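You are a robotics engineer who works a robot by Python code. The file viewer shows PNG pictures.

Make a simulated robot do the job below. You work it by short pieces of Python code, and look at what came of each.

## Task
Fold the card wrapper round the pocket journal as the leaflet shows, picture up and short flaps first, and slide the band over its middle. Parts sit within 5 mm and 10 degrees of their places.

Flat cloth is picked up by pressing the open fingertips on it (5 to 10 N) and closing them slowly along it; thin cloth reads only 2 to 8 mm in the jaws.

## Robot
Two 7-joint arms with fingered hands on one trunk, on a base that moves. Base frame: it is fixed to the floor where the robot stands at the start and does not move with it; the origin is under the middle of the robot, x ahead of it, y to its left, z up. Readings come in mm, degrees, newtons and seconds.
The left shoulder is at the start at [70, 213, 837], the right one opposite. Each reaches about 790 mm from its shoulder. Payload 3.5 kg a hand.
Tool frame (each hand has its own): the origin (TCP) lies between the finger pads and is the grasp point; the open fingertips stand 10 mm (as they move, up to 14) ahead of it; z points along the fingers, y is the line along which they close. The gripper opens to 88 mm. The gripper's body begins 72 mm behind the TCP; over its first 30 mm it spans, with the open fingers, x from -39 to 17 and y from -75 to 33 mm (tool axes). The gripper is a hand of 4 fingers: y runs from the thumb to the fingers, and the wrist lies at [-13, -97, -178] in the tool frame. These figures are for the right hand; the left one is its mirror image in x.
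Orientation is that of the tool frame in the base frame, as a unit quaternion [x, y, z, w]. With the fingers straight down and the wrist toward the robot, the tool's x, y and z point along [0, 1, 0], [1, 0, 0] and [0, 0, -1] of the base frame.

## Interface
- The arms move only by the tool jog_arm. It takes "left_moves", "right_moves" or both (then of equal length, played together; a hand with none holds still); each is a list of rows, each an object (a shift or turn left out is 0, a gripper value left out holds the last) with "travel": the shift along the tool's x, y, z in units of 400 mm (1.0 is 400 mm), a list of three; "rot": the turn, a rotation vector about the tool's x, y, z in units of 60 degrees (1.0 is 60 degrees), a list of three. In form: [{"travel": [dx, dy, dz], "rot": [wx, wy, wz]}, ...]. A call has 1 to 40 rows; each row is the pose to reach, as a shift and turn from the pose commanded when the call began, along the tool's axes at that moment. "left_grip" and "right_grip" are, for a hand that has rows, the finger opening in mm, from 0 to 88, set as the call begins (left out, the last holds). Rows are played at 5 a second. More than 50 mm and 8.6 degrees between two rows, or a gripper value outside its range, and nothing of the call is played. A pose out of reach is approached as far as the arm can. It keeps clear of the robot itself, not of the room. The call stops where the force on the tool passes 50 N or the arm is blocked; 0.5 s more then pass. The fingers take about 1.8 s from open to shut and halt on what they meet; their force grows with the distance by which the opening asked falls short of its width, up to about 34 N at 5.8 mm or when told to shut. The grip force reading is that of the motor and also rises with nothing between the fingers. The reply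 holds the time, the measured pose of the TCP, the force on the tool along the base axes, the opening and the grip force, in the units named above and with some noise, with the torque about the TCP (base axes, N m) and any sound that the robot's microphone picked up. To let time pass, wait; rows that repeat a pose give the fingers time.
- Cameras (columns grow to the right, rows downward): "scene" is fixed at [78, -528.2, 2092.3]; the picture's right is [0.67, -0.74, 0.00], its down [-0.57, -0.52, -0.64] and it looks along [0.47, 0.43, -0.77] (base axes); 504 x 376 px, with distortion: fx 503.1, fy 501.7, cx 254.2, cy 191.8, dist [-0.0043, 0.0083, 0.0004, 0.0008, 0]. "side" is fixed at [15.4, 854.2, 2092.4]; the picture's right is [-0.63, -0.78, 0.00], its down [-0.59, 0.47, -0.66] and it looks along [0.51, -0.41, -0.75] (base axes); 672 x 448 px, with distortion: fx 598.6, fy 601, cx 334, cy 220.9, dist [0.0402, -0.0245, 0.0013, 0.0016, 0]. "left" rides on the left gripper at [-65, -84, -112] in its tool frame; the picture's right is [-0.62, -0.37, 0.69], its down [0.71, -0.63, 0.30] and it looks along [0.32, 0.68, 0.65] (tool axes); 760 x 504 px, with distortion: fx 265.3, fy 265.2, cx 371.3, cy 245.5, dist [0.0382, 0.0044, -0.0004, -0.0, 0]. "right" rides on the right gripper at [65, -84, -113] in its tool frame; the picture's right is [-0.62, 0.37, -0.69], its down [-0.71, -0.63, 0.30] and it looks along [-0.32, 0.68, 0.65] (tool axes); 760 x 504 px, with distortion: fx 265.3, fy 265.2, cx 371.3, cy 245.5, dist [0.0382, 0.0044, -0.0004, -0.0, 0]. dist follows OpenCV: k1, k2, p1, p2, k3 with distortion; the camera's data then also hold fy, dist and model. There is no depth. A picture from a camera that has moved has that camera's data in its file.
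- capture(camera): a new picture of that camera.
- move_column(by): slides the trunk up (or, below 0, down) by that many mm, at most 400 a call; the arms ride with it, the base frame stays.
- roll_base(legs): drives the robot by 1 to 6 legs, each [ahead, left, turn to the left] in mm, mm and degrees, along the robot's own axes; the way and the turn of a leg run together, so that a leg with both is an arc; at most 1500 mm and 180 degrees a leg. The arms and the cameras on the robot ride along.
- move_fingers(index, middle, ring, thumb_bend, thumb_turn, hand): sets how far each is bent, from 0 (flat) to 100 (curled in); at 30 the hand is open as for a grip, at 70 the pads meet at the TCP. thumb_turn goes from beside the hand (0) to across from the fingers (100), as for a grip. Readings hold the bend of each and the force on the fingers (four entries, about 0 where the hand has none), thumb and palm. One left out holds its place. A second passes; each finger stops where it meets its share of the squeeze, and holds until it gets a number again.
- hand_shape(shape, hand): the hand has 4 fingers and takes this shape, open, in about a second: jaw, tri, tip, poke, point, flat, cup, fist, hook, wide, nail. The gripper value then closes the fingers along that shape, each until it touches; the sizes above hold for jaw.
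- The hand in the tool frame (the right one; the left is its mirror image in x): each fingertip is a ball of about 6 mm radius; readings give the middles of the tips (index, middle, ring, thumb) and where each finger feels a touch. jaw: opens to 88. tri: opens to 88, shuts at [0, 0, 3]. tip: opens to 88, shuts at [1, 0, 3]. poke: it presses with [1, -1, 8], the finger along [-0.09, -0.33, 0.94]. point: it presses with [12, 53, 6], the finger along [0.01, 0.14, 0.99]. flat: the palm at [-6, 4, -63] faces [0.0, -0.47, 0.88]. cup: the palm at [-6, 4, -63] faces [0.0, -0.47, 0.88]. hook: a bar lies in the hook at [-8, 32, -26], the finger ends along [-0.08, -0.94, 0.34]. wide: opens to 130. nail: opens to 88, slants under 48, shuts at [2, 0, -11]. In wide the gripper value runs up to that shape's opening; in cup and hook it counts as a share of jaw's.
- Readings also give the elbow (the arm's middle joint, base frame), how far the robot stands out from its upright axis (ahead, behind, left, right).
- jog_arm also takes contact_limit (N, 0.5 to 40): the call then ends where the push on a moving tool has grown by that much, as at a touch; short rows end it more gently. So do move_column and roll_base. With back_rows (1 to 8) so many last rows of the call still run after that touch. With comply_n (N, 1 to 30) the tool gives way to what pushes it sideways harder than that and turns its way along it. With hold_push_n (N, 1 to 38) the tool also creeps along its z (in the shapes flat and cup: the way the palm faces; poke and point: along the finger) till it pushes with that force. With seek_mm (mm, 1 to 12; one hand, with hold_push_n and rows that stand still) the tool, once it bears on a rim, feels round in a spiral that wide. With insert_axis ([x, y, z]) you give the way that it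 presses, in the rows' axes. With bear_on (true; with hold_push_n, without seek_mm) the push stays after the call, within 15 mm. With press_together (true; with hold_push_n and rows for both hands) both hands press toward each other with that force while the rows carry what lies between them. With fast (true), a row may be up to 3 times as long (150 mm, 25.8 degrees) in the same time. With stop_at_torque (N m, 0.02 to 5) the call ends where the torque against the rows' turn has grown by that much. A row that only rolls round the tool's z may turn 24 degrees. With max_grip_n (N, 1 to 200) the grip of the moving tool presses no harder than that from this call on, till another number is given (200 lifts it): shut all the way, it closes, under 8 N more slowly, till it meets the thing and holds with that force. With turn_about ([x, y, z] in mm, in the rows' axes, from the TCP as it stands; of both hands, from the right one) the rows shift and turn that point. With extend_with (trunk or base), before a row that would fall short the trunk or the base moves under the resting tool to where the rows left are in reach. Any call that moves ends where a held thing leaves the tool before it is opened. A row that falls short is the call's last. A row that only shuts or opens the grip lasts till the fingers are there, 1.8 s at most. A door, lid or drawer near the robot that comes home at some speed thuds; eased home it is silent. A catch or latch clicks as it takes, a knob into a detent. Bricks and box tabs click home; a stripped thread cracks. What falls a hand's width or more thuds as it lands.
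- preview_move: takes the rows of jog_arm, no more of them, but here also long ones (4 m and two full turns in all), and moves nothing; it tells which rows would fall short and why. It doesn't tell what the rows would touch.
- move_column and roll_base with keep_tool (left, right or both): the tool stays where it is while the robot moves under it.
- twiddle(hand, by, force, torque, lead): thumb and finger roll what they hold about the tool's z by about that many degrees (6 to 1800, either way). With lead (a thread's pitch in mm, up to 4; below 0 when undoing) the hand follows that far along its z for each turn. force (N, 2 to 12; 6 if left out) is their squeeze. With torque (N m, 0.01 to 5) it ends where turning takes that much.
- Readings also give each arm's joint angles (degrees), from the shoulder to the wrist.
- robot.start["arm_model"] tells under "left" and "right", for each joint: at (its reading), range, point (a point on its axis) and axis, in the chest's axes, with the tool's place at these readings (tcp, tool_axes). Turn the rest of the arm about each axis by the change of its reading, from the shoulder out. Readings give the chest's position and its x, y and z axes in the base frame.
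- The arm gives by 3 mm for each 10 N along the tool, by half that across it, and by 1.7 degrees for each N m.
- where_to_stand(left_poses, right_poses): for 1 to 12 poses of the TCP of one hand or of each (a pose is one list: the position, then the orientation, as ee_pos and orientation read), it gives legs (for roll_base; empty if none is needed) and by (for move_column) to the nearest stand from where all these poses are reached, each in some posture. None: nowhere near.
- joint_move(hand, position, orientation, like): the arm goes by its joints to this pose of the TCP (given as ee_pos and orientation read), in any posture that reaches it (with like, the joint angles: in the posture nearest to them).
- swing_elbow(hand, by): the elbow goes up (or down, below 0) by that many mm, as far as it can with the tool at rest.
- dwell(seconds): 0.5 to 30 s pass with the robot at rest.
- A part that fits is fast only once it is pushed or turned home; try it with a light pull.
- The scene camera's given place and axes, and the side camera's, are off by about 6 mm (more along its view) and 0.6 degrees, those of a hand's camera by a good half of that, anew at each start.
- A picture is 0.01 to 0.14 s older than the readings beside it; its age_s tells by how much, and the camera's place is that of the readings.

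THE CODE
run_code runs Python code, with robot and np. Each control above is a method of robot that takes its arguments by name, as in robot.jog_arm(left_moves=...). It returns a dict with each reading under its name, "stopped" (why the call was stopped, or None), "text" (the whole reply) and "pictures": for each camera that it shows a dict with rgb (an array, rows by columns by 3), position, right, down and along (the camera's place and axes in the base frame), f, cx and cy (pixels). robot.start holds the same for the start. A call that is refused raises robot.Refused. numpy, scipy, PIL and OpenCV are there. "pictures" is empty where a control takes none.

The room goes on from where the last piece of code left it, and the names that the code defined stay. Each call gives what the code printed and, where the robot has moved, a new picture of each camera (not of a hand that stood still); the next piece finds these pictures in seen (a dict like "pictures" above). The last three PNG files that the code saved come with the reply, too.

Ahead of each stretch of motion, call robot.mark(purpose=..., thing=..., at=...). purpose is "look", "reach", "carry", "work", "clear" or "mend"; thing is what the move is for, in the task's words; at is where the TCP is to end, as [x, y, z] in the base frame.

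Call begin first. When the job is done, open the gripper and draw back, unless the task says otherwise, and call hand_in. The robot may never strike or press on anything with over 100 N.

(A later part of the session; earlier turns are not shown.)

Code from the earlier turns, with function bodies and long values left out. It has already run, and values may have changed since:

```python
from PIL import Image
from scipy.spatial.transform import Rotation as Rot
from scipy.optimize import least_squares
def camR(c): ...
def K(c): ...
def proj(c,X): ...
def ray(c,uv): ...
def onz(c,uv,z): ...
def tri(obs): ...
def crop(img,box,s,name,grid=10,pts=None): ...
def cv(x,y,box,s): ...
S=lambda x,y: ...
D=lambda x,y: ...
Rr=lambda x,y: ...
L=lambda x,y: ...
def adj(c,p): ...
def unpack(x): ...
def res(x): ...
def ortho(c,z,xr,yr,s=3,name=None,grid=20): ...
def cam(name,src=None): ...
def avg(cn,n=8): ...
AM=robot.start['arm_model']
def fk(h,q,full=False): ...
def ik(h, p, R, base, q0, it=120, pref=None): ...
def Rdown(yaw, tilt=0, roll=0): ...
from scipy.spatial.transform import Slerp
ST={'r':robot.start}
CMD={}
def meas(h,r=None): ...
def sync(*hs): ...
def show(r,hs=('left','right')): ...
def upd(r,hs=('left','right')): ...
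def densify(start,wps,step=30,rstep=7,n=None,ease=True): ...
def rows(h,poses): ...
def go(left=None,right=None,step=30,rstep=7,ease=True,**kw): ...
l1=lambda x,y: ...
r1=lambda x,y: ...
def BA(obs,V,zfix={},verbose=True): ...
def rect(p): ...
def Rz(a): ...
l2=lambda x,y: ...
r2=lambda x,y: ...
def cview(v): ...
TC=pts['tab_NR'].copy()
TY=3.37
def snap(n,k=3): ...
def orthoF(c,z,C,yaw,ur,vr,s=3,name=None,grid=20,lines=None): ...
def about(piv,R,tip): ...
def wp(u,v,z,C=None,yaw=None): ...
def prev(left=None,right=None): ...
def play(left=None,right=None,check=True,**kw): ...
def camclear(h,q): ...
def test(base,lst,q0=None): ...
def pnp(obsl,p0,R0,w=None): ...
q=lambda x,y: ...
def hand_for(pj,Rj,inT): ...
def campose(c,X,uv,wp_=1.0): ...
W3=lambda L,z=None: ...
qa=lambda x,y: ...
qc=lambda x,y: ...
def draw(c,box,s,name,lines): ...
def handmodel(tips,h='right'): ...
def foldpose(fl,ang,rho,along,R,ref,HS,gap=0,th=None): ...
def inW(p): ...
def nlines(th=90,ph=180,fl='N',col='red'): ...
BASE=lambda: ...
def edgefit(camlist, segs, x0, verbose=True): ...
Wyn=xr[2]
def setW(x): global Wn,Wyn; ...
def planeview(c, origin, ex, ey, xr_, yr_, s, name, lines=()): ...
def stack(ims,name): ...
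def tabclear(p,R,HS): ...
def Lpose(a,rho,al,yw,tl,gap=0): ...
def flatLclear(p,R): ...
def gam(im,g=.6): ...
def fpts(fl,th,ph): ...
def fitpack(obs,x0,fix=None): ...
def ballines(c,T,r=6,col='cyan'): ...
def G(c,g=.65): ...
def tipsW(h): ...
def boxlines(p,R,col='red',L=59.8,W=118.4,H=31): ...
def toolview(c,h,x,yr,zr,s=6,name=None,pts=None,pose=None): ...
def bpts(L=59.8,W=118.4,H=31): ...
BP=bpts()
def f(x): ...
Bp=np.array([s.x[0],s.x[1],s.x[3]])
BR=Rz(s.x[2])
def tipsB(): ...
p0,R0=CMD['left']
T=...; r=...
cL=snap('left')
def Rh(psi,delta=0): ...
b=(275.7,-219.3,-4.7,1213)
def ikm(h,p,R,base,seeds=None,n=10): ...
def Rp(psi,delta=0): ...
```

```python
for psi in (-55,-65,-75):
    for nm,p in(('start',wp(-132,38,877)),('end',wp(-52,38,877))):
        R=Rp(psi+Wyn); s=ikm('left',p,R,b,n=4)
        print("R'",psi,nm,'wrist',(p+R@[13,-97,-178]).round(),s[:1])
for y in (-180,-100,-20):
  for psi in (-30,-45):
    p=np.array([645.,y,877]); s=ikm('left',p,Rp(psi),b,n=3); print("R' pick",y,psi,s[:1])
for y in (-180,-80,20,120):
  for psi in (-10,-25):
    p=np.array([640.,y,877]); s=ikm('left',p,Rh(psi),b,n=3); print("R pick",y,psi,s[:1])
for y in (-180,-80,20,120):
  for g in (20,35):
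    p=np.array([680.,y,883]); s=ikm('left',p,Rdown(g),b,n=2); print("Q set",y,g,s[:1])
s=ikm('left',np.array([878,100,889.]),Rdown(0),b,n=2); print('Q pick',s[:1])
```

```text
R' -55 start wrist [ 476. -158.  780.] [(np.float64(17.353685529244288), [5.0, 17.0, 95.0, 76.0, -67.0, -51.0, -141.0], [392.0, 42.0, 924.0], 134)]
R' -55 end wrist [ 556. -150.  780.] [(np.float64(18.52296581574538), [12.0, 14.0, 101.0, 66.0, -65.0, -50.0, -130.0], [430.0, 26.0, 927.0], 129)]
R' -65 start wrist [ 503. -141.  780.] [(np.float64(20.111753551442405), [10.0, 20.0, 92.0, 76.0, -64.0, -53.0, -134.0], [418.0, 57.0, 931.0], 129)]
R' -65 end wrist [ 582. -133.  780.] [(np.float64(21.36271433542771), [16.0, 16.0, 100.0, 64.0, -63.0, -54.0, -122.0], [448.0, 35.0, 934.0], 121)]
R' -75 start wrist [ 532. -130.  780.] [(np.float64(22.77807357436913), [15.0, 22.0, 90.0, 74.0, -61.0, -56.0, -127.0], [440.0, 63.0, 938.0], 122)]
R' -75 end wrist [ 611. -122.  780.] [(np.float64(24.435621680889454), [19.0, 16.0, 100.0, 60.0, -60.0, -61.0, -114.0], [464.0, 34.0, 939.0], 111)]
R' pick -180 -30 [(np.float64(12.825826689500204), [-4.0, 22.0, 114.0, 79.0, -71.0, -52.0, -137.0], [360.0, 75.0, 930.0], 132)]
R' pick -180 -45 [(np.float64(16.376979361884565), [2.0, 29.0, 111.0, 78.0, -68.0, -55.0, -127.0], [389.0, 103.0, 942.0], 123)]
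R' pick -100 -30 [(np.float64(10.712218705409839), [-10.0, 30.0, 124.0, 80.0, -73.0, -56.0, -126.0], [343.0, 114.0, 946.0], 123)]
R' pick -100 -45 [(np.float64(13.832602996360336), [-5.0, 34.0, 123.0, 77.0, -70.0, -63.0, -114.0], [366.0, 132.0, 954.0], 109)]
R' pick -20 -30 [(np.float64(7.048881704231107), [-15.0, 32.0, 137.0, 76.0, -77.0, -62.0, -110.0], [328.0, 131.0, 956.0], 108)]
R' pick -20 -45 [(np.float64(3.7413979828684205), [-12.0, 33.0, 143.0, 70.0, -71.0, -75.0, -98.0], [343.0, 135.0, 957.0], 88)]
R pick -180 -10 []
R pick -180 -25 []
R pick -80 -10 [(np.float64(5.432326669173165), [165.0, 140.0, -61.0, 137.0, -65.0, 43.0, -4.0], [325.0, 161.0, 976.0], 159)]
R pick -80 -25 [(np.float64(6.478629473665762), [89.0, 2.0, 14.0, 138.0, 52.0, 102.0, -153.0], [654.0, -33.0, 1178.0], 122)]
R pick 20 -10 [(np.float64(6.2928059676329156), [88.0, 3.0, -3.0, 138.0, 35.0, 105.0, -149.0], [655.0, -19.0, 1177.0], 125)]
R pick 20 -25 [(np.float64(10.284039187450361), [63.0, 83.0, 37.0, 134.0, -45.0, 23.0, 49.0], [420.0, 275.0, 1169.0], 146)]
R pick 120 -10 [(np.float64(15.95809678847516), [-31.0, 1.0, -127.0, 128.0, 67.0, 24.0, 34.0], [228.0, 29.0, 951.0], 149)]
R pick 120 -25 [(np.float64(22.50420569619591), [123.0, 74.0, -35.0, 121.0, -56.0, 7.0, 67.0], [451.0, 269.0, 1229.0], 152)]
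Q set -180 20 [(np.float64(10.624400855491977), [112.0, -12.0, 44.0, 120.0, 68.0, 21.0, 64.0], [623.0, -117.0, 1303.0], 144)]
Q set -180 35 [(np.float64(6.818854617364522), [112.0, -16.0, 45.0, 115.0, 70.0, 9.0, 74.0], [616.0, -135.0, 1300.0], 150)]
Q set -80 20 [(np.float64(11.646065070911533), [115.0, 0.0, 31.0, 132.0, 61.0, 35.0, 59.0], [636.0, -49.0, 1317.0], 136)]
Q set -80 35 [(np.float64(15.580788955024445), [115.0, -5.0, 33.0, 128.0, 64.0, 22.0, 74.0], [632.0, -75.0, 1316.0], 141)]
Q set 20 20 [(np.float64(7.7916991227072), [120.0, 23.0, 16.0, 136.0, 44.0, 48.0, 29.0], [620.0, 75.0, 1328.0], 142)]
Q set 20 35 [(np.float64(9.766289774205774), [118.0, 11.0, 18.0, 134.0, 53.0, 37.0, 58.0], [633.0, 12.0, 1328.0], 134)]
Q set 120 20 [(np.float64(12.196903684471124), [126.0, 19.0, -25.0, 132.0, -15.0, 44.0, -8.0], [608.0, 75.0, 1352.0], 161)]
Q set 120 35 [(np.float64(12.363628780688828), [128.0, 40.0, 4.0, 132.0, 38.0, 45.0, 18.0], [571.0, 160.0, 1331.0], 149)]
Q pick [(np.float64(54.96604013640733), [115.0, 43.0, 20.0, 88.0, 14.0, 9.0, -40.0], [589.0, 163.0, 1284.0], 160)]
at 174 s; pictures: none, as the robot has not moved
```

```python
def xedge(y): return TC[0]-(y-TC[1])*np.tan(np.radians(TY))
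def chain(ys=120,gam_=40,pr=-55,G=(-6,44)):
    g=gam_+TY; C=np.array([xedge(ys)+20,ys,0]); Gp=C+Rz(g)@[G[0],G[1],0]+[0,0,876.3]; Rr=Rh(g+pr); ez=Rr[:,2]
    Ri=Rh(Wyn+pr)
    L=[('up',(np.array([868,101,925.]),Rdown(-85))),('Qa',(np.array([875,101,930.]),Rdown(-45))),('Qb',(np.array([878,101,920.]),Rdown(0))),('Q',(np.array([878,101,889.]),Rdown(0))),('Qup',(np.array([878,101,915.]),Rdown(0))),
    ('Sup',(C+[0,0,905],Rdown(g))),('S',(C+[0,0,883],Rdown(g))),('Sup2',(C+[0,0,925],Rdown(g)))]
    Rs=Slerp([0,1],Rot.from_matrix([Rdown(g),Rr]))
    for t,p in((.33,C+[-25,20,935]),(.66,Gp-45*ez+[0,0,45]),(1,Gp-45*ez)): L.append(('T%.1f'%t,(p,Rs(t).as_matrix())))
    L+=[('R',(Gp,Rr)),('Rup',(Gp+[0,0,20],Rr)),('mid',(np.array([650,-100,900.]),Rh(-40))),('st',(wp(-112+G[0],G[1],876),Ri)),('en',(wp(-45+G[0],G[1],877),Ri))]
    return L
for ys,ga,pr in((120,40,-55),(160,40,-55),(120,45,-60)):
    L=chain(ys,ga,pr)
    t=robot.preview_move(left_moves=rows('left',[w for n,w in L]))['text']; print(ys,ga,pr,[n for n,w in L],t)
print(np.degrees(Rot.from_matrix(Rh(-12)@Rdown(43).T).magnitude()))
```

```text
120 40 -55 ['up', 'Qa', 'Qb', 'Q', 'Qup', 'Sup', 'S', 'Sup2', 'T0.3', 'T0.7', 'T1.0', 'R', 'Rup', 'mid', 'st', 'en'] left hand would fall short: row 10, 11, 12, 13, 14, 15, 16 (row 10: joint 7 at its end (1 is at the shoulder); short by 21.0 mm and 115.0 degrees; another posture of the arm reaches the last pose; with extend_with the robot looks for a place from which the rows are in reach)
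left fingertips at the last pose, as now bent (base frame): [[664.0, -280.0, 817.0], [654.0, -290.0, 816.0], [643.0, -298.0, 818.0], [659.0, -280.0, 942.0]]
160 40 -55 ['up', 'Qa', 'Qb', 'Q', 'Qup', 'Sup', 'S', 'Sup2', 'T0.3', 'T0.7', 'T1.0', 'R', 'Rup', 'mid', 'st', 'en'] left hand would fall short: row 10, 11, 12, 13, 14, 15, 16 (row 10: joint 5, 7 at its end (1 is at the shoulder); short by 22.0 mm and 113.0 degrees; another posture of the arm reaches the last pose; with extend_with the robot looks for a place from which the rows are in reach)
left fingertips at the last pose, as now bent (base frame): [[664.0, -280.0, 817.0], [654.0, -290.0, 816.0], [643.0, -298.0, 818.0], [659.0, -280.0, 942.0]]
120 45 -60 ['up', 'Qa', 'Qb', 'Q', 'Qup', 'Sup', 'S', 'Sup2', 'T0.3', 'T0.7', 'T1.0', 'R', 'Rup', 'mid', 'st', 'en'] left hand would fall short: row 10, 11, 12, 13, 14, 15, 16 (row 10: joint 5, 7 at its end (1 is at the shoulder); short by 22.0 mm and 112.0 degrees; another posture of the arm reaches the last pose; with extend_with the robot looks for a place from which the rows are in reach)
left fingertips at the last pose, as now bent (base frame): [[665.0, -280.0, 817.0], [654.0, -289.0, 816.0], [642.0, -296.0, 818.0], [659.0, -280.0, 942.0]]
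141.88637038453118
at 174 s; pictures: scene, side
```

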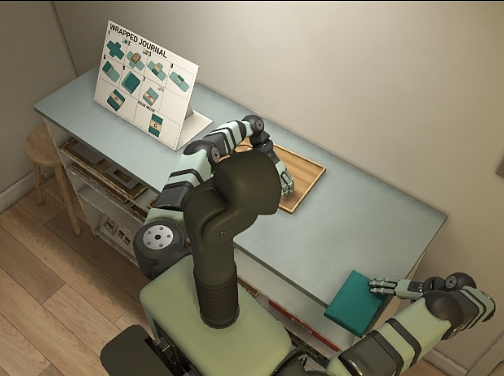

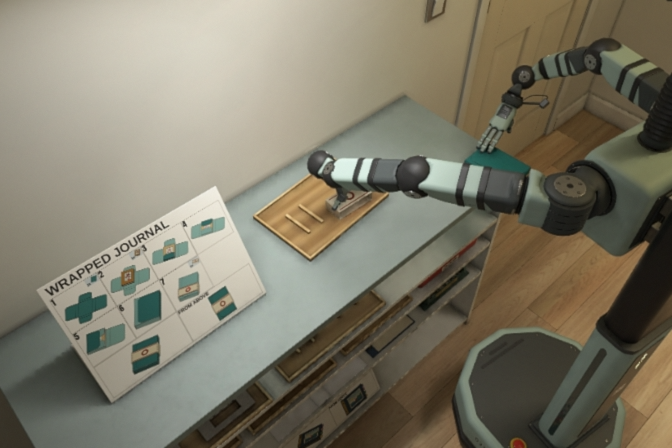

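```python
def P7(w): return np.r_[w[0],Rot.from_matrix(w[1]).as_quat()].round(4).tolist()
for ys,ga,pr in((120,40,-55),(160,40,-55),(120,45,-60),(120,40,-45)):
    L=dict(chain(ys,ga,pr))
    for ks in (['T1.0','R','Rup'],['mid'],['st'],['en']):
        r=robot.where_to_stand(left_poses=[P7(L[k]) for k in ks]); print(ys,ga,pr,ks,r['text'][:160].replace('\n',' | '))
```

```text
120 40 -55 ['T1.0', 'R', 'Rup'] legs: [] | by: 0.0
120 40 -55 ['mid'] legs: [] | by: 0.0
120 40 -55 ['st'] legs: [] | by: 0.0
120 40 -55 ['en'] legs: [] | by: 0.0
160 40 -55 ['T1.0', 'R', 'Rup'] legs: [] | by: 0.0
160 40 -55 ['mid'] legs: [] | by: 0.0
160 40 -55 ['st'] legs: [] | by: 0.0
160 40 -55 ['en'] legs: [] | by: 0.0
120 45 -60 ['T1.0', 'R', 'Rup'] legs: [] | by: 0.0
120 45 -60 ['mid'] legs: [] | by: 0.0
120 45 -60 ['st'] legs: [] | by: 0.0
120 45 -60 ['en'] legs: [] | by: 0.0
120 40 -45 ['T1.0', 'R', 'Rup'] legs: [] | by: 0.0
120 40 -45 ['mid'] legs: [] | by: 0.0
120 40 -45 ['st'] legs: [] | by: 0.0
120 40 -45 ['en'] legs: [] | by: 0.0
at 174 s; pictures: scene, side
```

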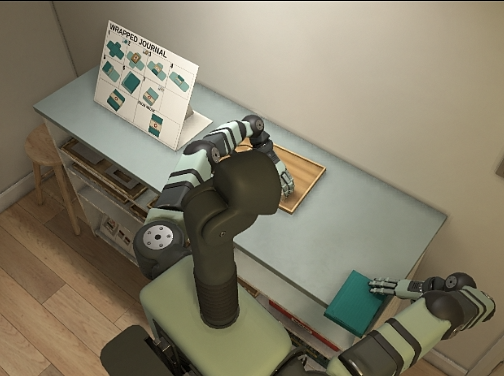

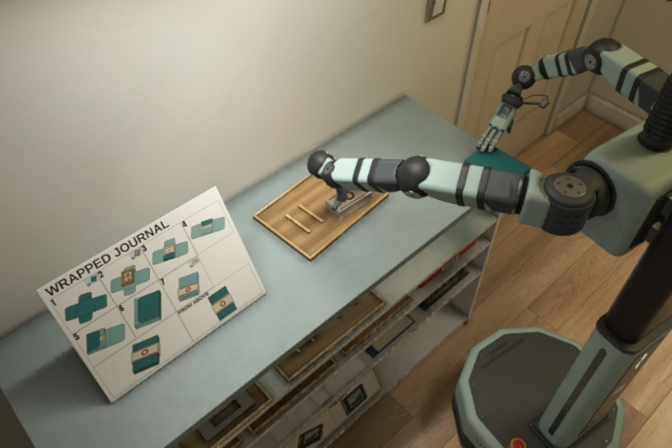

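```python
p0,R0=CMD['left']
robot.mark(purpose='mend',thing='band',at=[878,104,889])
r=play(left=[(p0,R0)]*2+densify((p0,R0),[(np.array([870,102,918.]),Rdown(-86))],n=3),left_grip=130)
r=go(left=[(np.array([874,102,926.]),Rdown(-45)),(np.array([878,102,918.]),Rdown(0))],rstep=8,left_grip=80)
show(r,['right']); T=tipsB()
cL=snap('left')
Image.fromarray(gam(cL['rgb'],.8)).resize((1520,1008),Image.LANCZOS).save('b.png')
draw(G(cL,.8),(200,120,600,504),2.6,'a.png',boxlines(np.array([878.3,106,897.7]),BR)+ballines(cL,T))
```

```text
t 176.7 stopped None base [275.7, -219.3, -4.7] chest [279.5, -219.9, 1213.2]
  left [870.2, 102.0, 919.7] F [0.5, 0.2, 0.6] M [0.0, -0.01, 0.01] w 129.8 g 0.1 ff [0.0, 0.1, 0.0, 0.1, 0.0, 0.0] q [ 99.  39.  19.  44. -24. -67. -93.]
  > right_touch: [[9.8, 82.6, -18.2], [-8.6, 93.0, -17.4], -, -]
t 180.4 stopped None base [275.7, -219.3, -4.7] chest [280.3, -220.9, 1213.7]
  left [878.2, 103.8, 918.9] F [-0.9, 0.0, 0.3] M [0.0, 0.01, -0.01] w 80.2 g 0.1 ff [0.0, 0.1, 0.0, 0.0, 0.0, 0.0] q [123.  42.  14.  92.  14.   7. -37.]
  > right_touch: [[10.3, 81.7, -18.0], [-8.5, 92.5, -17.6], -, -]
t 180.4 stopped None base [275.7, -219.3, -4.7] chest [280.3, -220.9, 1213.7]
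  right [789.4, -412.7, 865.1] F [0.1, -0.4, 7.1] M [0.56, 0.09, 0.01] w 133.0 g 2.7 ff [1.8, 4.7, 0.1, 0.0, 0.1, 0.0] q [ 96.   8.  -6.  53. -60. -44. -73.]
  > right_touch: [[10.3, 81.7, -18.0], [-8.5, 92.5, -17.6], -, -]
tips [[924.5, 98.8, 915.0], [924.0, 112.4, 915.6], [924.4, 126.7, 918.3], [832.4, 104.1, 915.8]] [[-5.0, 46.3, 3.9], [8.6, 45.8, 3.3], [22.9, 46.2, 0.6], [0.3, -45.8, 3.1]] bend [33.0, 34.0, 34.0, 33.0, 97.0]
at 180 s; pictures: scene, left, side, b.png, a.png
```

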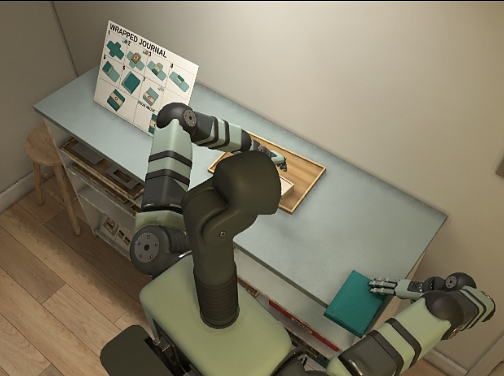

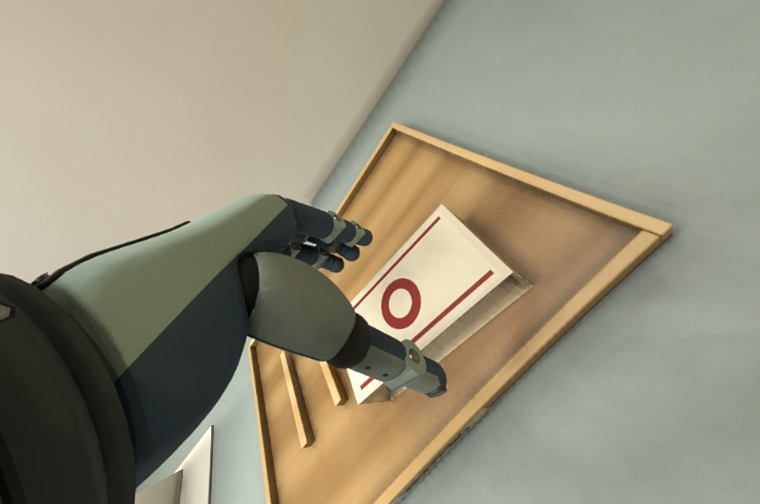

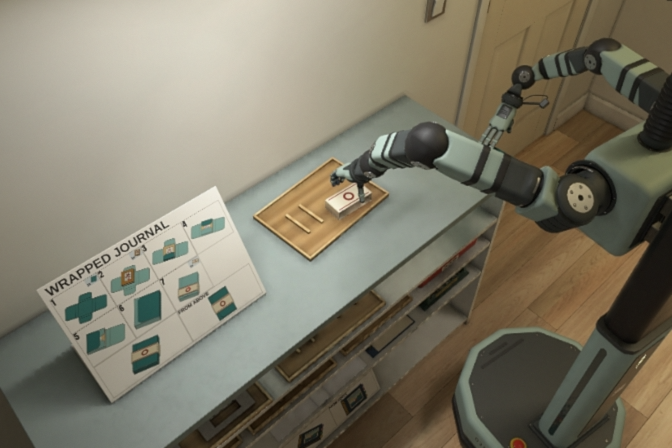

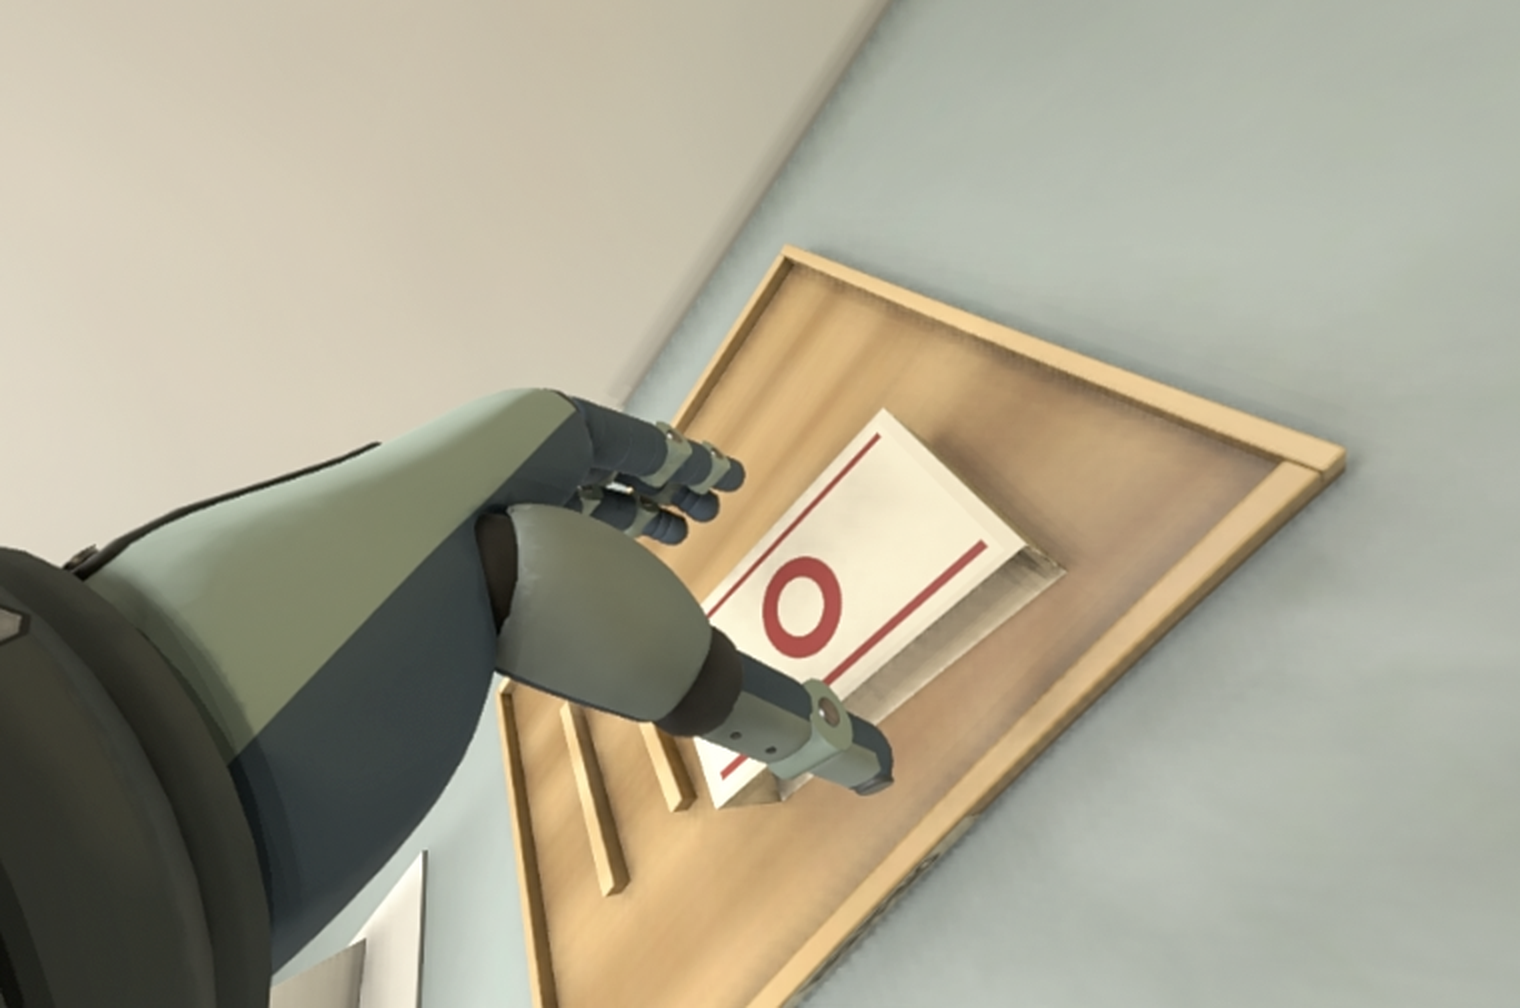

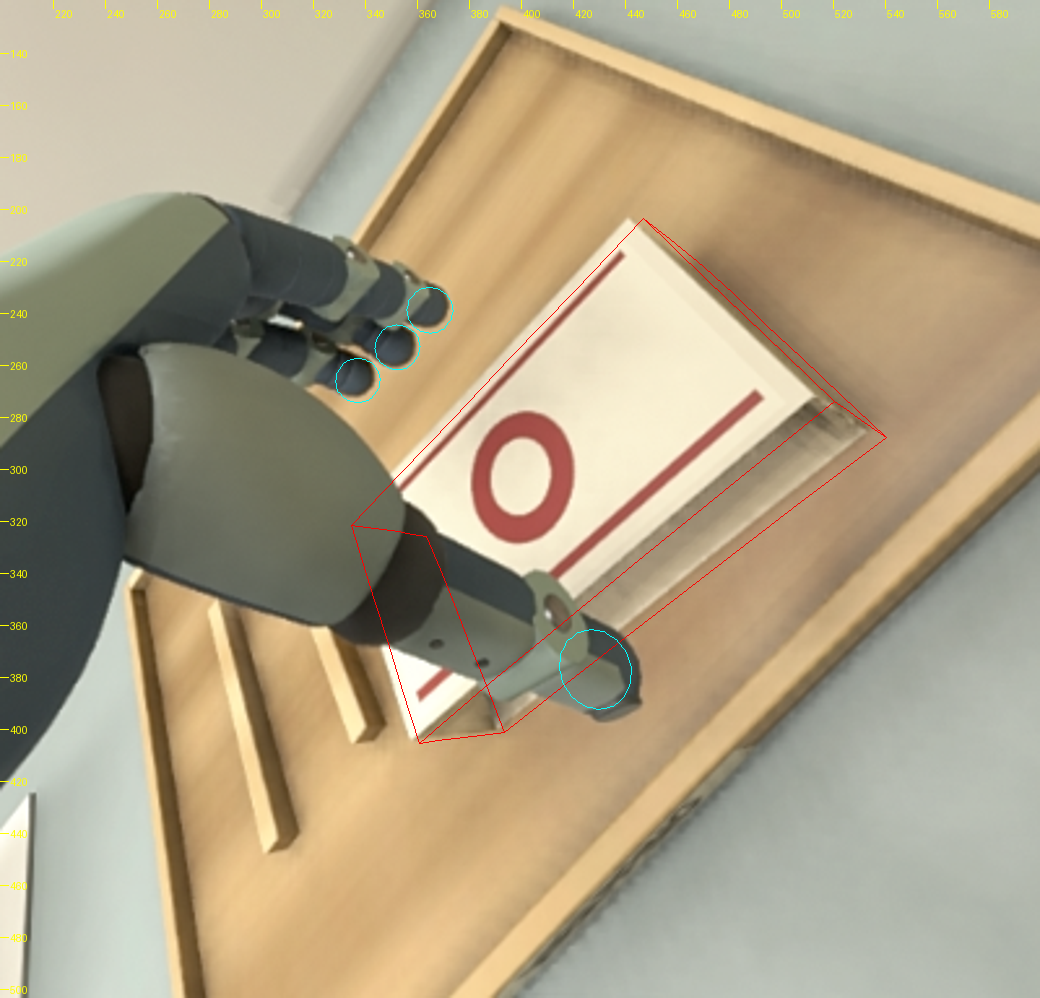

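```python
def fitband(c,ob,x0):
    def f(x): return np.concatenate([proj(c,Rz(x[2])@BP[k]+[x[0],x[1],x[3]])[0]-uv for k,uv in ob.items()])
    s=least_squares(f,x0); print('band',s.x.round(2),s.fun.round(1)); return np.array([s.x[0],s.x[1],s.x[3]]),s.x[2]
b_=(200,120)
Bp,By=fitband(cL,dict(frt=cv(628,217,b_,2.6),nrt=cv(813,399,b_,2.6),nrb=cv(868,431,b_,2.6),nlt=cv(413,738,b_,2.6),nlb=cv(498,730,b_,2.6)),[879,107,0,898])
BR=Rz(By)
p,R=meas('left'); off=CMD['left'][0]-p
pq=np.r_[(Bp+BR@[0,-3,0])[:2],Bp[2]-11]
robot.mark(purpose='reach',thing='band',at=pq.round().tolist())
r=go(left=[(pq+off+[0,0,16],Rdown(By)),(pq+off,Rdown(By))],step=11,left_grip=76)
r=play(left=[CMD['left']]*6,left_grip=40,max_grip_n=9); T=tipsB()
cL=snap('left')
draw(G(cL,.8),(200,120,600,504),2.6,'a.png',boxlines(Bp,BR)+ballines(cL,T))
toolview(cL,'left',r['left_fingertips'][3][0],(-80,0),(-70,20),8,'b.png',pts=[r['left_fingertips'][3][1:]])
```

```text
band [880.7 108.    0.3 897.8] [ 0.6  0.9  0.2 -1.  -0.2  0.4 -0.4  0.4 -0.2 -0.4]
t 181.7 stopped None base [275.7, -219.3, -4.7] chest [280.4, -220.8, 1213.7]
  left [880.6, 103.0, 886.3] F [-0.9, -0.7, -0.7] M [-0.02, 0.01, 0.01] w 76.0 g 0.1 ff [0.1, 0.0, 0.1, 0.0, 0.0, 0.0] q [117.  41.  14.  89.  10.   8. -37.]
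  > right_touch: [[9.8, 81.5, -17.8], [-7.8, 93.1, -18.0], -, -]
t 183.9 stopped None base [275.7, -219.3, -4.7] chest [280.3, -220.9, 1213.7]
  left [880.5, 102.9, 886.6] F [-1.1, -0.2, 0.3] M [-0.03, -0.02, 0.01] w 42.0 g 8.6 ff [6.9, 0.7, 1.6, 0.0, 9.6, 0.0] q [117.  41.  14.  89.  10.   8. -37.]
  > left_touch: [[-6.3, 30.7, -10.8], [9.6, 30.1, -11.1], [23.9, 30.2, -11.7], [0.3, -30.3, -13.5]]
  > right_touch: [[10.2, 81.7, -18.1], [-8.0, 93.4, -17.7], -, -]
tips [[908.1, 97.0, 884.2], [903.7, 112.2, 883.4], [906.1, 125.4, 886.4], [852.2, 103.3, 884.2]] [[-5.9, 27.6, 2.4], [9.3, 23.2, 3.2], [22.5, 25.6, 0.2], [0.4, -28.3, 2.4]] bend [50.0, 55.0, 52.0, 50.0, 100.0]
at 184 s; pictures: scene, left, side, a.png, b.png
```

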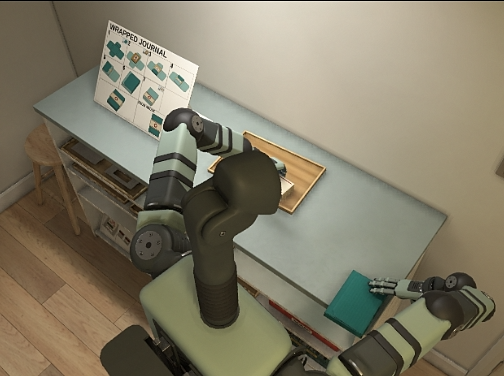

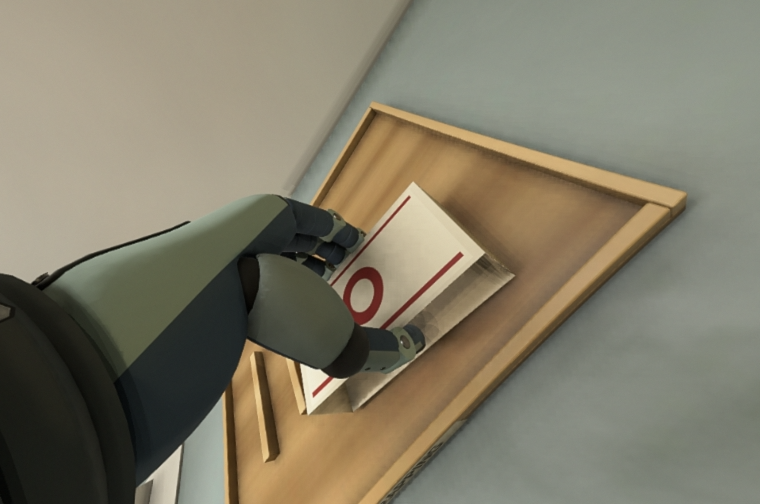

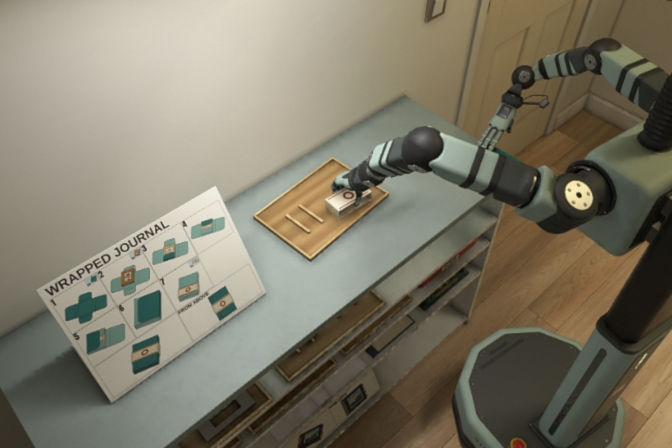

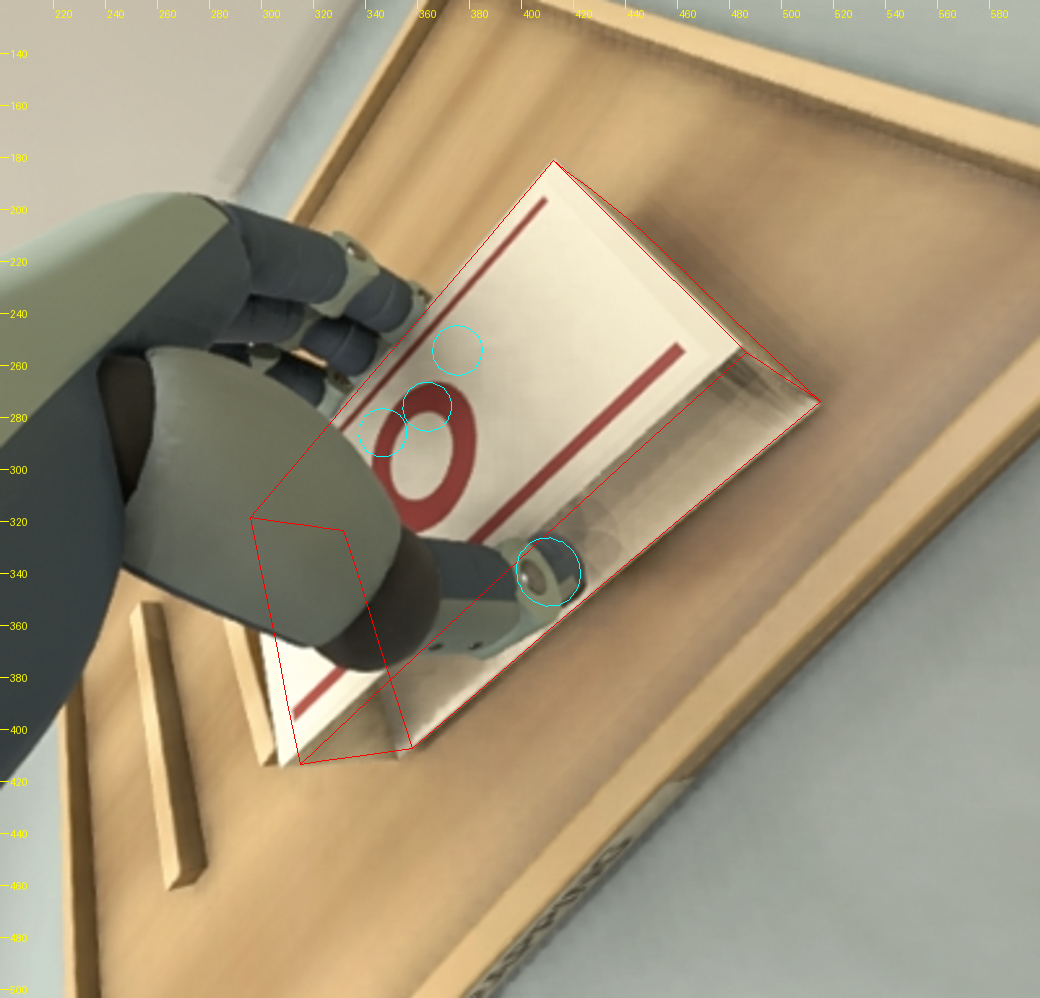

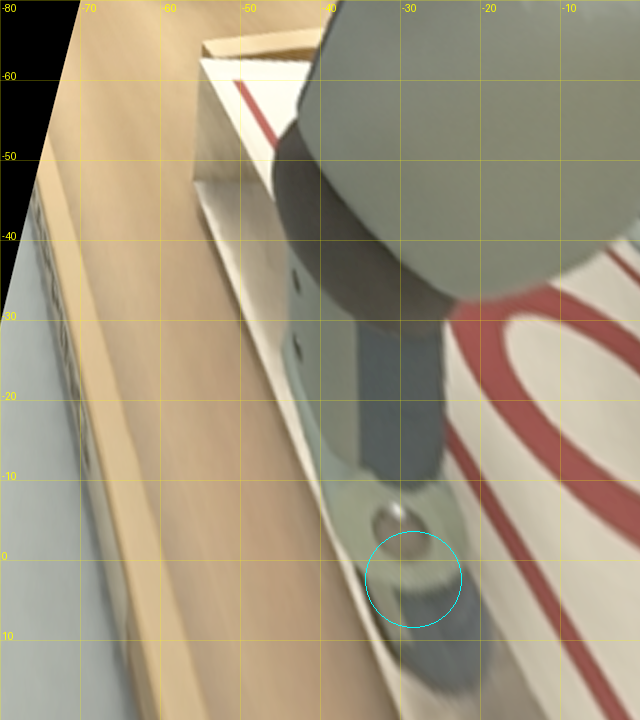

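```python
def track(path,q0,base=b,it=25):
    out=[];q=np.array(q0,float)
    for p,R in path:
        q,e,m,el=ik('left',p,R,base,q,it=it); out.append((q.copy(),e,m,el,camclear('left',q)))
    return out
for ys,ga,pr in((80,35,-55),(140,35,-55),(140,42,-55),(200,42,-55),(200,50,-55)):
    L=dict(chain(ys,ga,pr))
    q,e,m,el=ik('left',*L['T1.0'],b,[100,74,0,121,-50,15,67],it=80)
    path=densify(L['T1.0'],[L['R'],L['Rup'],L['mid'],L['st'],L['en']],step=60,rstep=15,ease=False)
    o=track(path,q)
    qs,es,ms,_=ik('left',*L['S'],b,[126,30,-10,130,10,44,5],it=60)
    print(ys,ga,pr,'set',qs.round(),round(ms),'| pre',q.round(),round(e),round(m),el.round(),'| path err',max(a[1] for a in o).round(1),'marg',[int(a[2]) for a in o],'cam',min(a[4] for a in o).round(),'last',o[-1][0].round(),o[-1][3].round())
```

```text
80 35 -55 set [122.  20.   7. 135.  43.  42.  47.] 9 | pre [121.  81. -42. 128. -65.  11.  57.] 0 16 [ 418.  278. 1208.] | path err 0.0 marg [16, 13, 10, 6, 5, 5, 7, 11, 15, 16, 21] cam 123.0 last [ 55.  35.  68. 123. -18.  52.  59.] [ 575.  118. 1056.]
140 35 -55 set [127.  25. -12. 133.  19.  44.  23.] 11 | pre [128.  77. -54. 117. -69.   4.  69.] 0 15 [ 428.  276. 1226.] | path err 0.0 marg [22, 20, 18, 12, 7, 5, 5, 7, 11, 15, 16, 21] cam 123.0 last [ 55.  35.  68. 123. -19.  52.  59.] [ 576.  118. 1056.]
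140 42 -55 set [126.  25.  -6. 132.  31.  41.  38.] 12 | pre [126.  80. -51. 123. -70.  11.  65.] 0 14 [ 417.  279. 1214.] | path err 172.1 marg [20, 18, 15, 10, 6, 4, 5, 6, 1, 1, 1, 1] cam 142.0 last [169. 146. -44. 125.  12.  52.  23.] [345. 138. 958.]
200 42 -55 set [127.  24. -26. 128.   5.  39.  21.] 16 | pre [131.  78. -59. 112. -72.   5.  78.] 0 12 [ 422.  277. 1226.] | path err 0.0 marg [18, 16, 18, 19, 12, 7, 5, 5, 6, 11, 15, 16, 21] cam 123.0 last [ 55.  35.  68. 123. -19.  52.  59.] [ 576.  117. 1056.]
200 50 -55 set [127.  25. -19. 127.  19.  36.  34.] 17 | pre [129.  80. -57. 119. -74.  14.  74.] 0 10 [ 415.  279. 1217.] | path err 172.1 marg [17, 15, 17, 15, 10, 6, 4, 5, 6, 1, 1, 1, 1] cam 142.0 last [169. 146. -44. 125.  12.  52.  23.] [345. 138. 958.]
at 184 s; pictures: none, as the robot has not moved
```

```python
YS=150; GA=38+TY; CS=np.array([xedge(YS)+21,YS,0]); print(CS)
p0,R0=CMD['left']
ps_=CS-Rz(GA)@[0,5.5,0]+[0,0,880.5]
robot.mark(purpose='carry',thing='band',at=ps_.round().tolist())
r=go(left=[(p0+[0,0,22],R0),(np.array([800,120,914.]),Rdown(15)),(ps_+[8,0,24],Rdown(GA-2)),(ps_+[0,0,10],Rdown(GA))],step=28)
T=tipsB(); show(r,['right'])
cL=snap('left'); cD=snap('side'); p,R=meas('left')
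Bg=p+R@[5.5,0,-11.8]
draw(G(cL,.8),(200,120,600,504),2.6,'a.png',boxlines(Bg,Rz(GA))+[([[xedge(y),y,860.8] for y in (0,100,200,300)],'yellow')])
```

```text
[665.4 150.    0. ]
t 186.8 stopped None base [275.7, -219.3, -4.7] chest [279.6, -218.7, 1214.9]
  left [668.6, 145.4, 891.2] F [-0.3, -0.5, -0.5] M [0.01, 0.0, 0.03] w 42.7 g 8.9 ff [6.7, 0.5, 2.3, 0.1, 10.1, 0.0] q [133.  49.   3. 133.  46.  44.  20.]
  > left_touch: [[-6.0, 30.5, -9.8], [8.4, 29.1, -11.3], [24.3, 29.8, -12.4], [0.3, -30.6, -12.5]]
  > right_touch: [[10.3, 82.0, -17.7], [-8.8, 92.8, -17.8], -, -]
tips [[693.2, 159.2, 888.8], [679.9, 167.7, 888.0], [672.9, 179.7, 890.8], [646.4, 125.4, 889.4]] [[-5.9, 27.6, 2.4], [9.3, 23.2, 3.2], [22.9, 25.9, 0.3], [-0.4, -29.9, 1.9]] bend [50.0, 55.0, 53.0, 50.0, 100.0]
t 186.8 stopped None base [275.7, -219.3, -4.7] chest [279.6, -218.7, 1214.9]
  right [789.4, -412.7, 865.1] F [0.1, -0.6, 7.0] M [0.55, 0.1, 0.0] w 133.0 g 2.9 ff [1.8, 4.5, 0.0, 0.0, 0.1, 0.0] q [ 96.   9.  -5.  52. -60. -45. -73.]
  > left_touch: [[-6.0, 30.5, -9.8], [8.4, 29.1, -11.3], [24.3, 29.8, -12.4], [0.3, -30.6, -12.5]]
  > right_touch: [[10.3, 82.0, -17.7], [-8.8, 92.8, -17.8], -, -]
at 187 s; pictures: scene, left, side, a.png
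```

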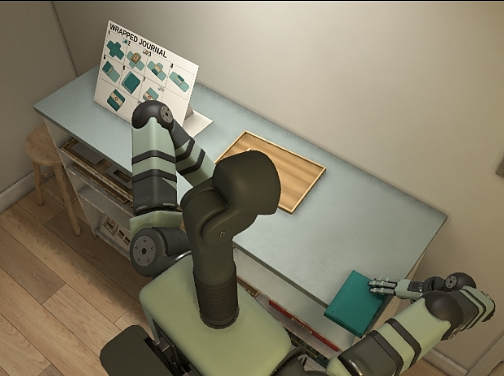

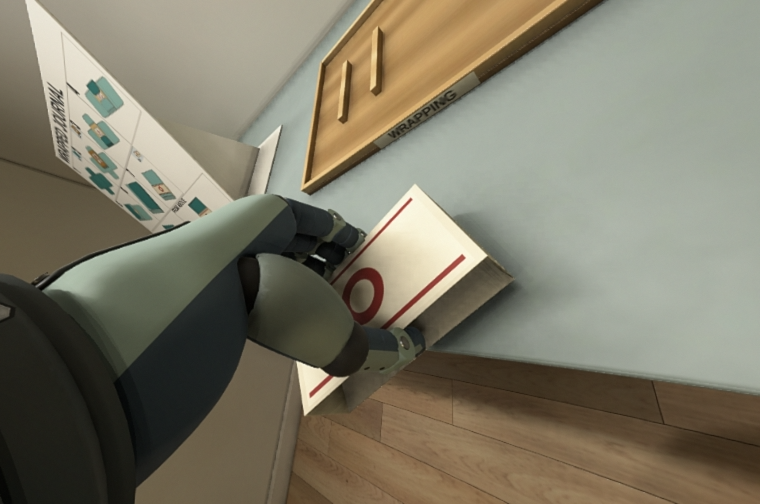

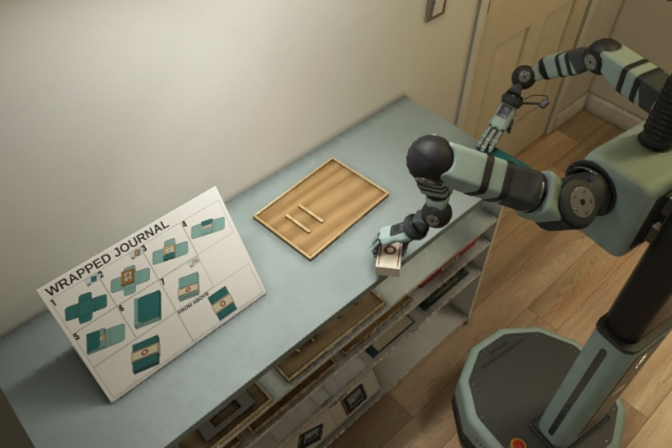

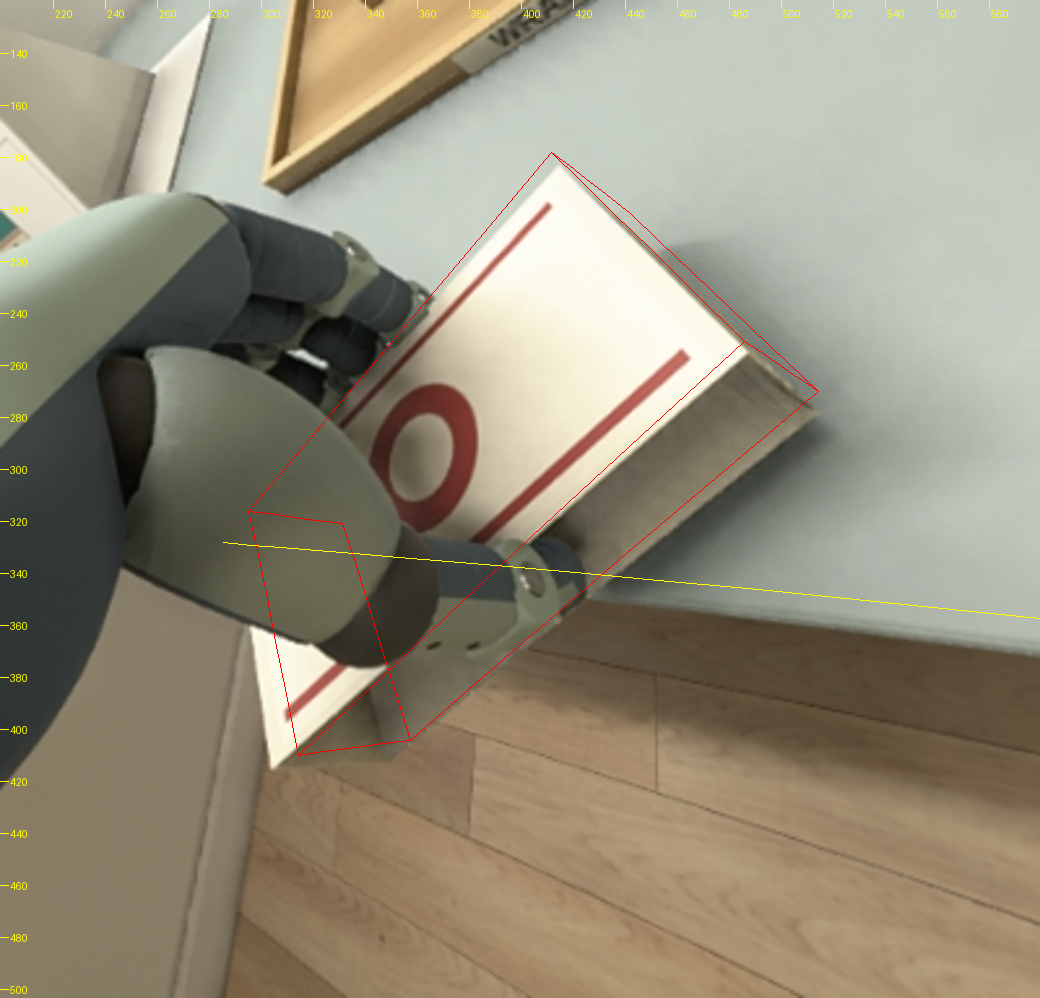

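```python
b_=(200,120)
ob=dict(frt=cv(560,166,b_,2.6),nrt=cv(748,352,b_,2.6),nrb=cv(818,412,b_,2.6),nlt=cv(273,770,b_,2.6),nlb=cv(392,760,b_,2.6))
Bp,BR=pnp([(cL,[BP[k] for k in ob],[ob[k] for k in ob])],Bg,Rz(GA)); print(Bp.round(1),Rot.from_matrix(BR).as_euler('ZYX',degrees=True).round(1))
E=onz(cL,[cv(1040,655,b_,2.6),cv(620,602,b_,2.6),(755,393)],860.8); print(E.round(1),[round(xedge(e[1]),1) for e in E], cL['position'])
print([(k,(Bp+BR@v).round(1).tolist()) for k,v in BP.items() if k[2]=='b'])
im=ortho(G(cL),860.8,(600,740),(-200,260),3,'b.png',20)
```

```text
pnp resid [-0.2 -0.1 -0.1  0.1  0.2 -0.1  0.6 -0.3 -0.7  0.4]
[663.3 149.2 904.4] [41.6  2.   3.1]
[[644.8  61.5 860.8]
 [640.6 128.5 860.8]
 [647.   30.3 860.8]] [np.float64(649.6), np.float64(645.7), np.float64(651.5)] [ 648.3   45.1 1000.7]
[('nlb', [599.9, 174.2, 877.6]), ('nrb', [678.2, 85.6, 871.3]), ('flb', [644.5, 213.9, 875.5]), ('frb', [722.9, 125.3, 869.2])]
at 187 s; pictures: b.png
```

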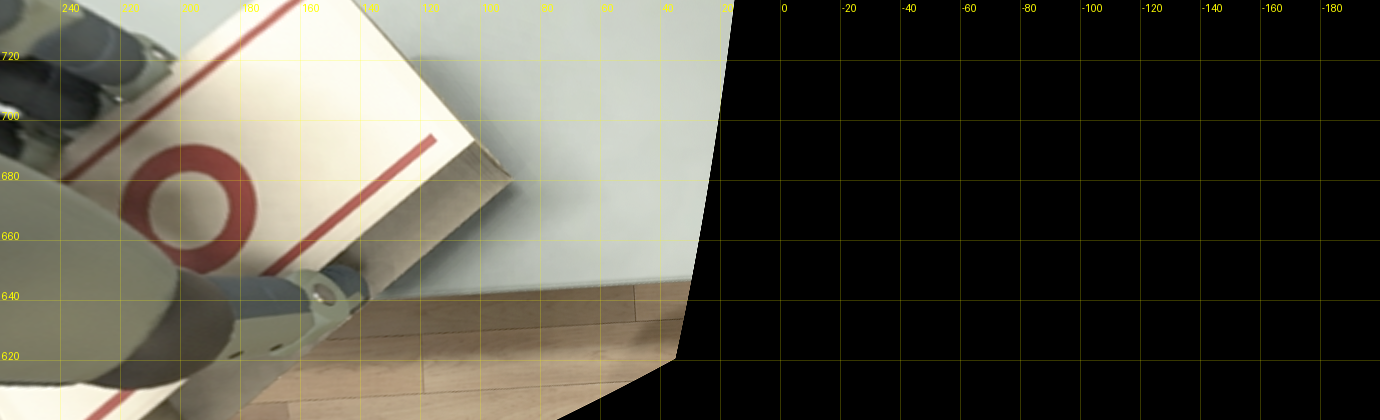

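```python
def moveobj(h,pO,RO,pT,RT):
    # commanded hand pose that takes an object now at (pO,RO) to (pT,RT)
    D=RT@RO.T; pm,Rm=meas(h); pc,Rc=CMD[h]
    pn=pT+D@(pm-pO); return (pc+(pn-pm),D@Rc)
w=moveobj('left',Bp,BR,np.array([661.0,149.5,891.8]),Rz(41.6))
r=go(left=[w],step=5,rstep=2,contact_limit=3)
p0,R0=CMD['left']
robot.mark(purpose='clear',thing='band',at=(p0+[0,0,40]).round().tolist())
r=play(left=[(p0,R0)]*2,left_grip=82); T=tipsB()
cL=snap('left')
draw(G(cL,.8),(200,120,600,504),2.6,'a.png',boxlines(np.array([661.0,149.5,891.8]),Rz(41.6))+ballines(cL,T))
```

```text
t 188.0 stopped None base [275.7, -219.3, -4.7] chest [279.5, -218.7, 1214.9]
  left [666.8, 145.6, 879.8] F [0.0, 0.0, -0.3] M [0.0, 0.0, -0.01] w 42.7 g 9.0 ff [6.8, 0.6, 2.3, 0.0, 10.3, 0.0] q [131.  52.   2. 133.  41.  51.  16.]
  > left_touch: [[-6.6, 29.5, -9.3], [9.1, 30.1, -10.7], [23.8, 29.8, -12.5], [0.3, -29.5, -13.7]]
  > right_touch: [[10.2, 81.6, -18.9], [-8.7, 92.2, -17.9], -, -]
t 189.8 stopped None base [275.7, -219.3, -4.7] chest [279.5, -218.7, 1214.9]
  left [666.9, 145.7, 880.0] F [0.3, -0.1, 0.2] M [-0.01, 0.01, -0.03] w 79.5 g 0.1 ff [0.0, 0.0, 0.0, 0.0, 0.1, 0.1] q [131.  52.   2. 133.  41.  51.  16.]
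  > right_touch: [[10.3, 81.2, -17.0], [-9.1, 92.5, -18.0], -, -]
tips [[705.4, 173.0, 879.0], [696.2, 184.5, 878.2], [686.6, 194.6, 881.6], [631.1, 113.8, 875.5]] [[-5.1, 46.8, 2.9], [9.6, 47.6, 2.9], [23.3, 47.3, -1.3], [0.2, -48.1, 2.9]] bend [32.0, 33.0, 33.0, 35.0, 98.0]
at 190 s; pictures: scene, left, side, a.png
```

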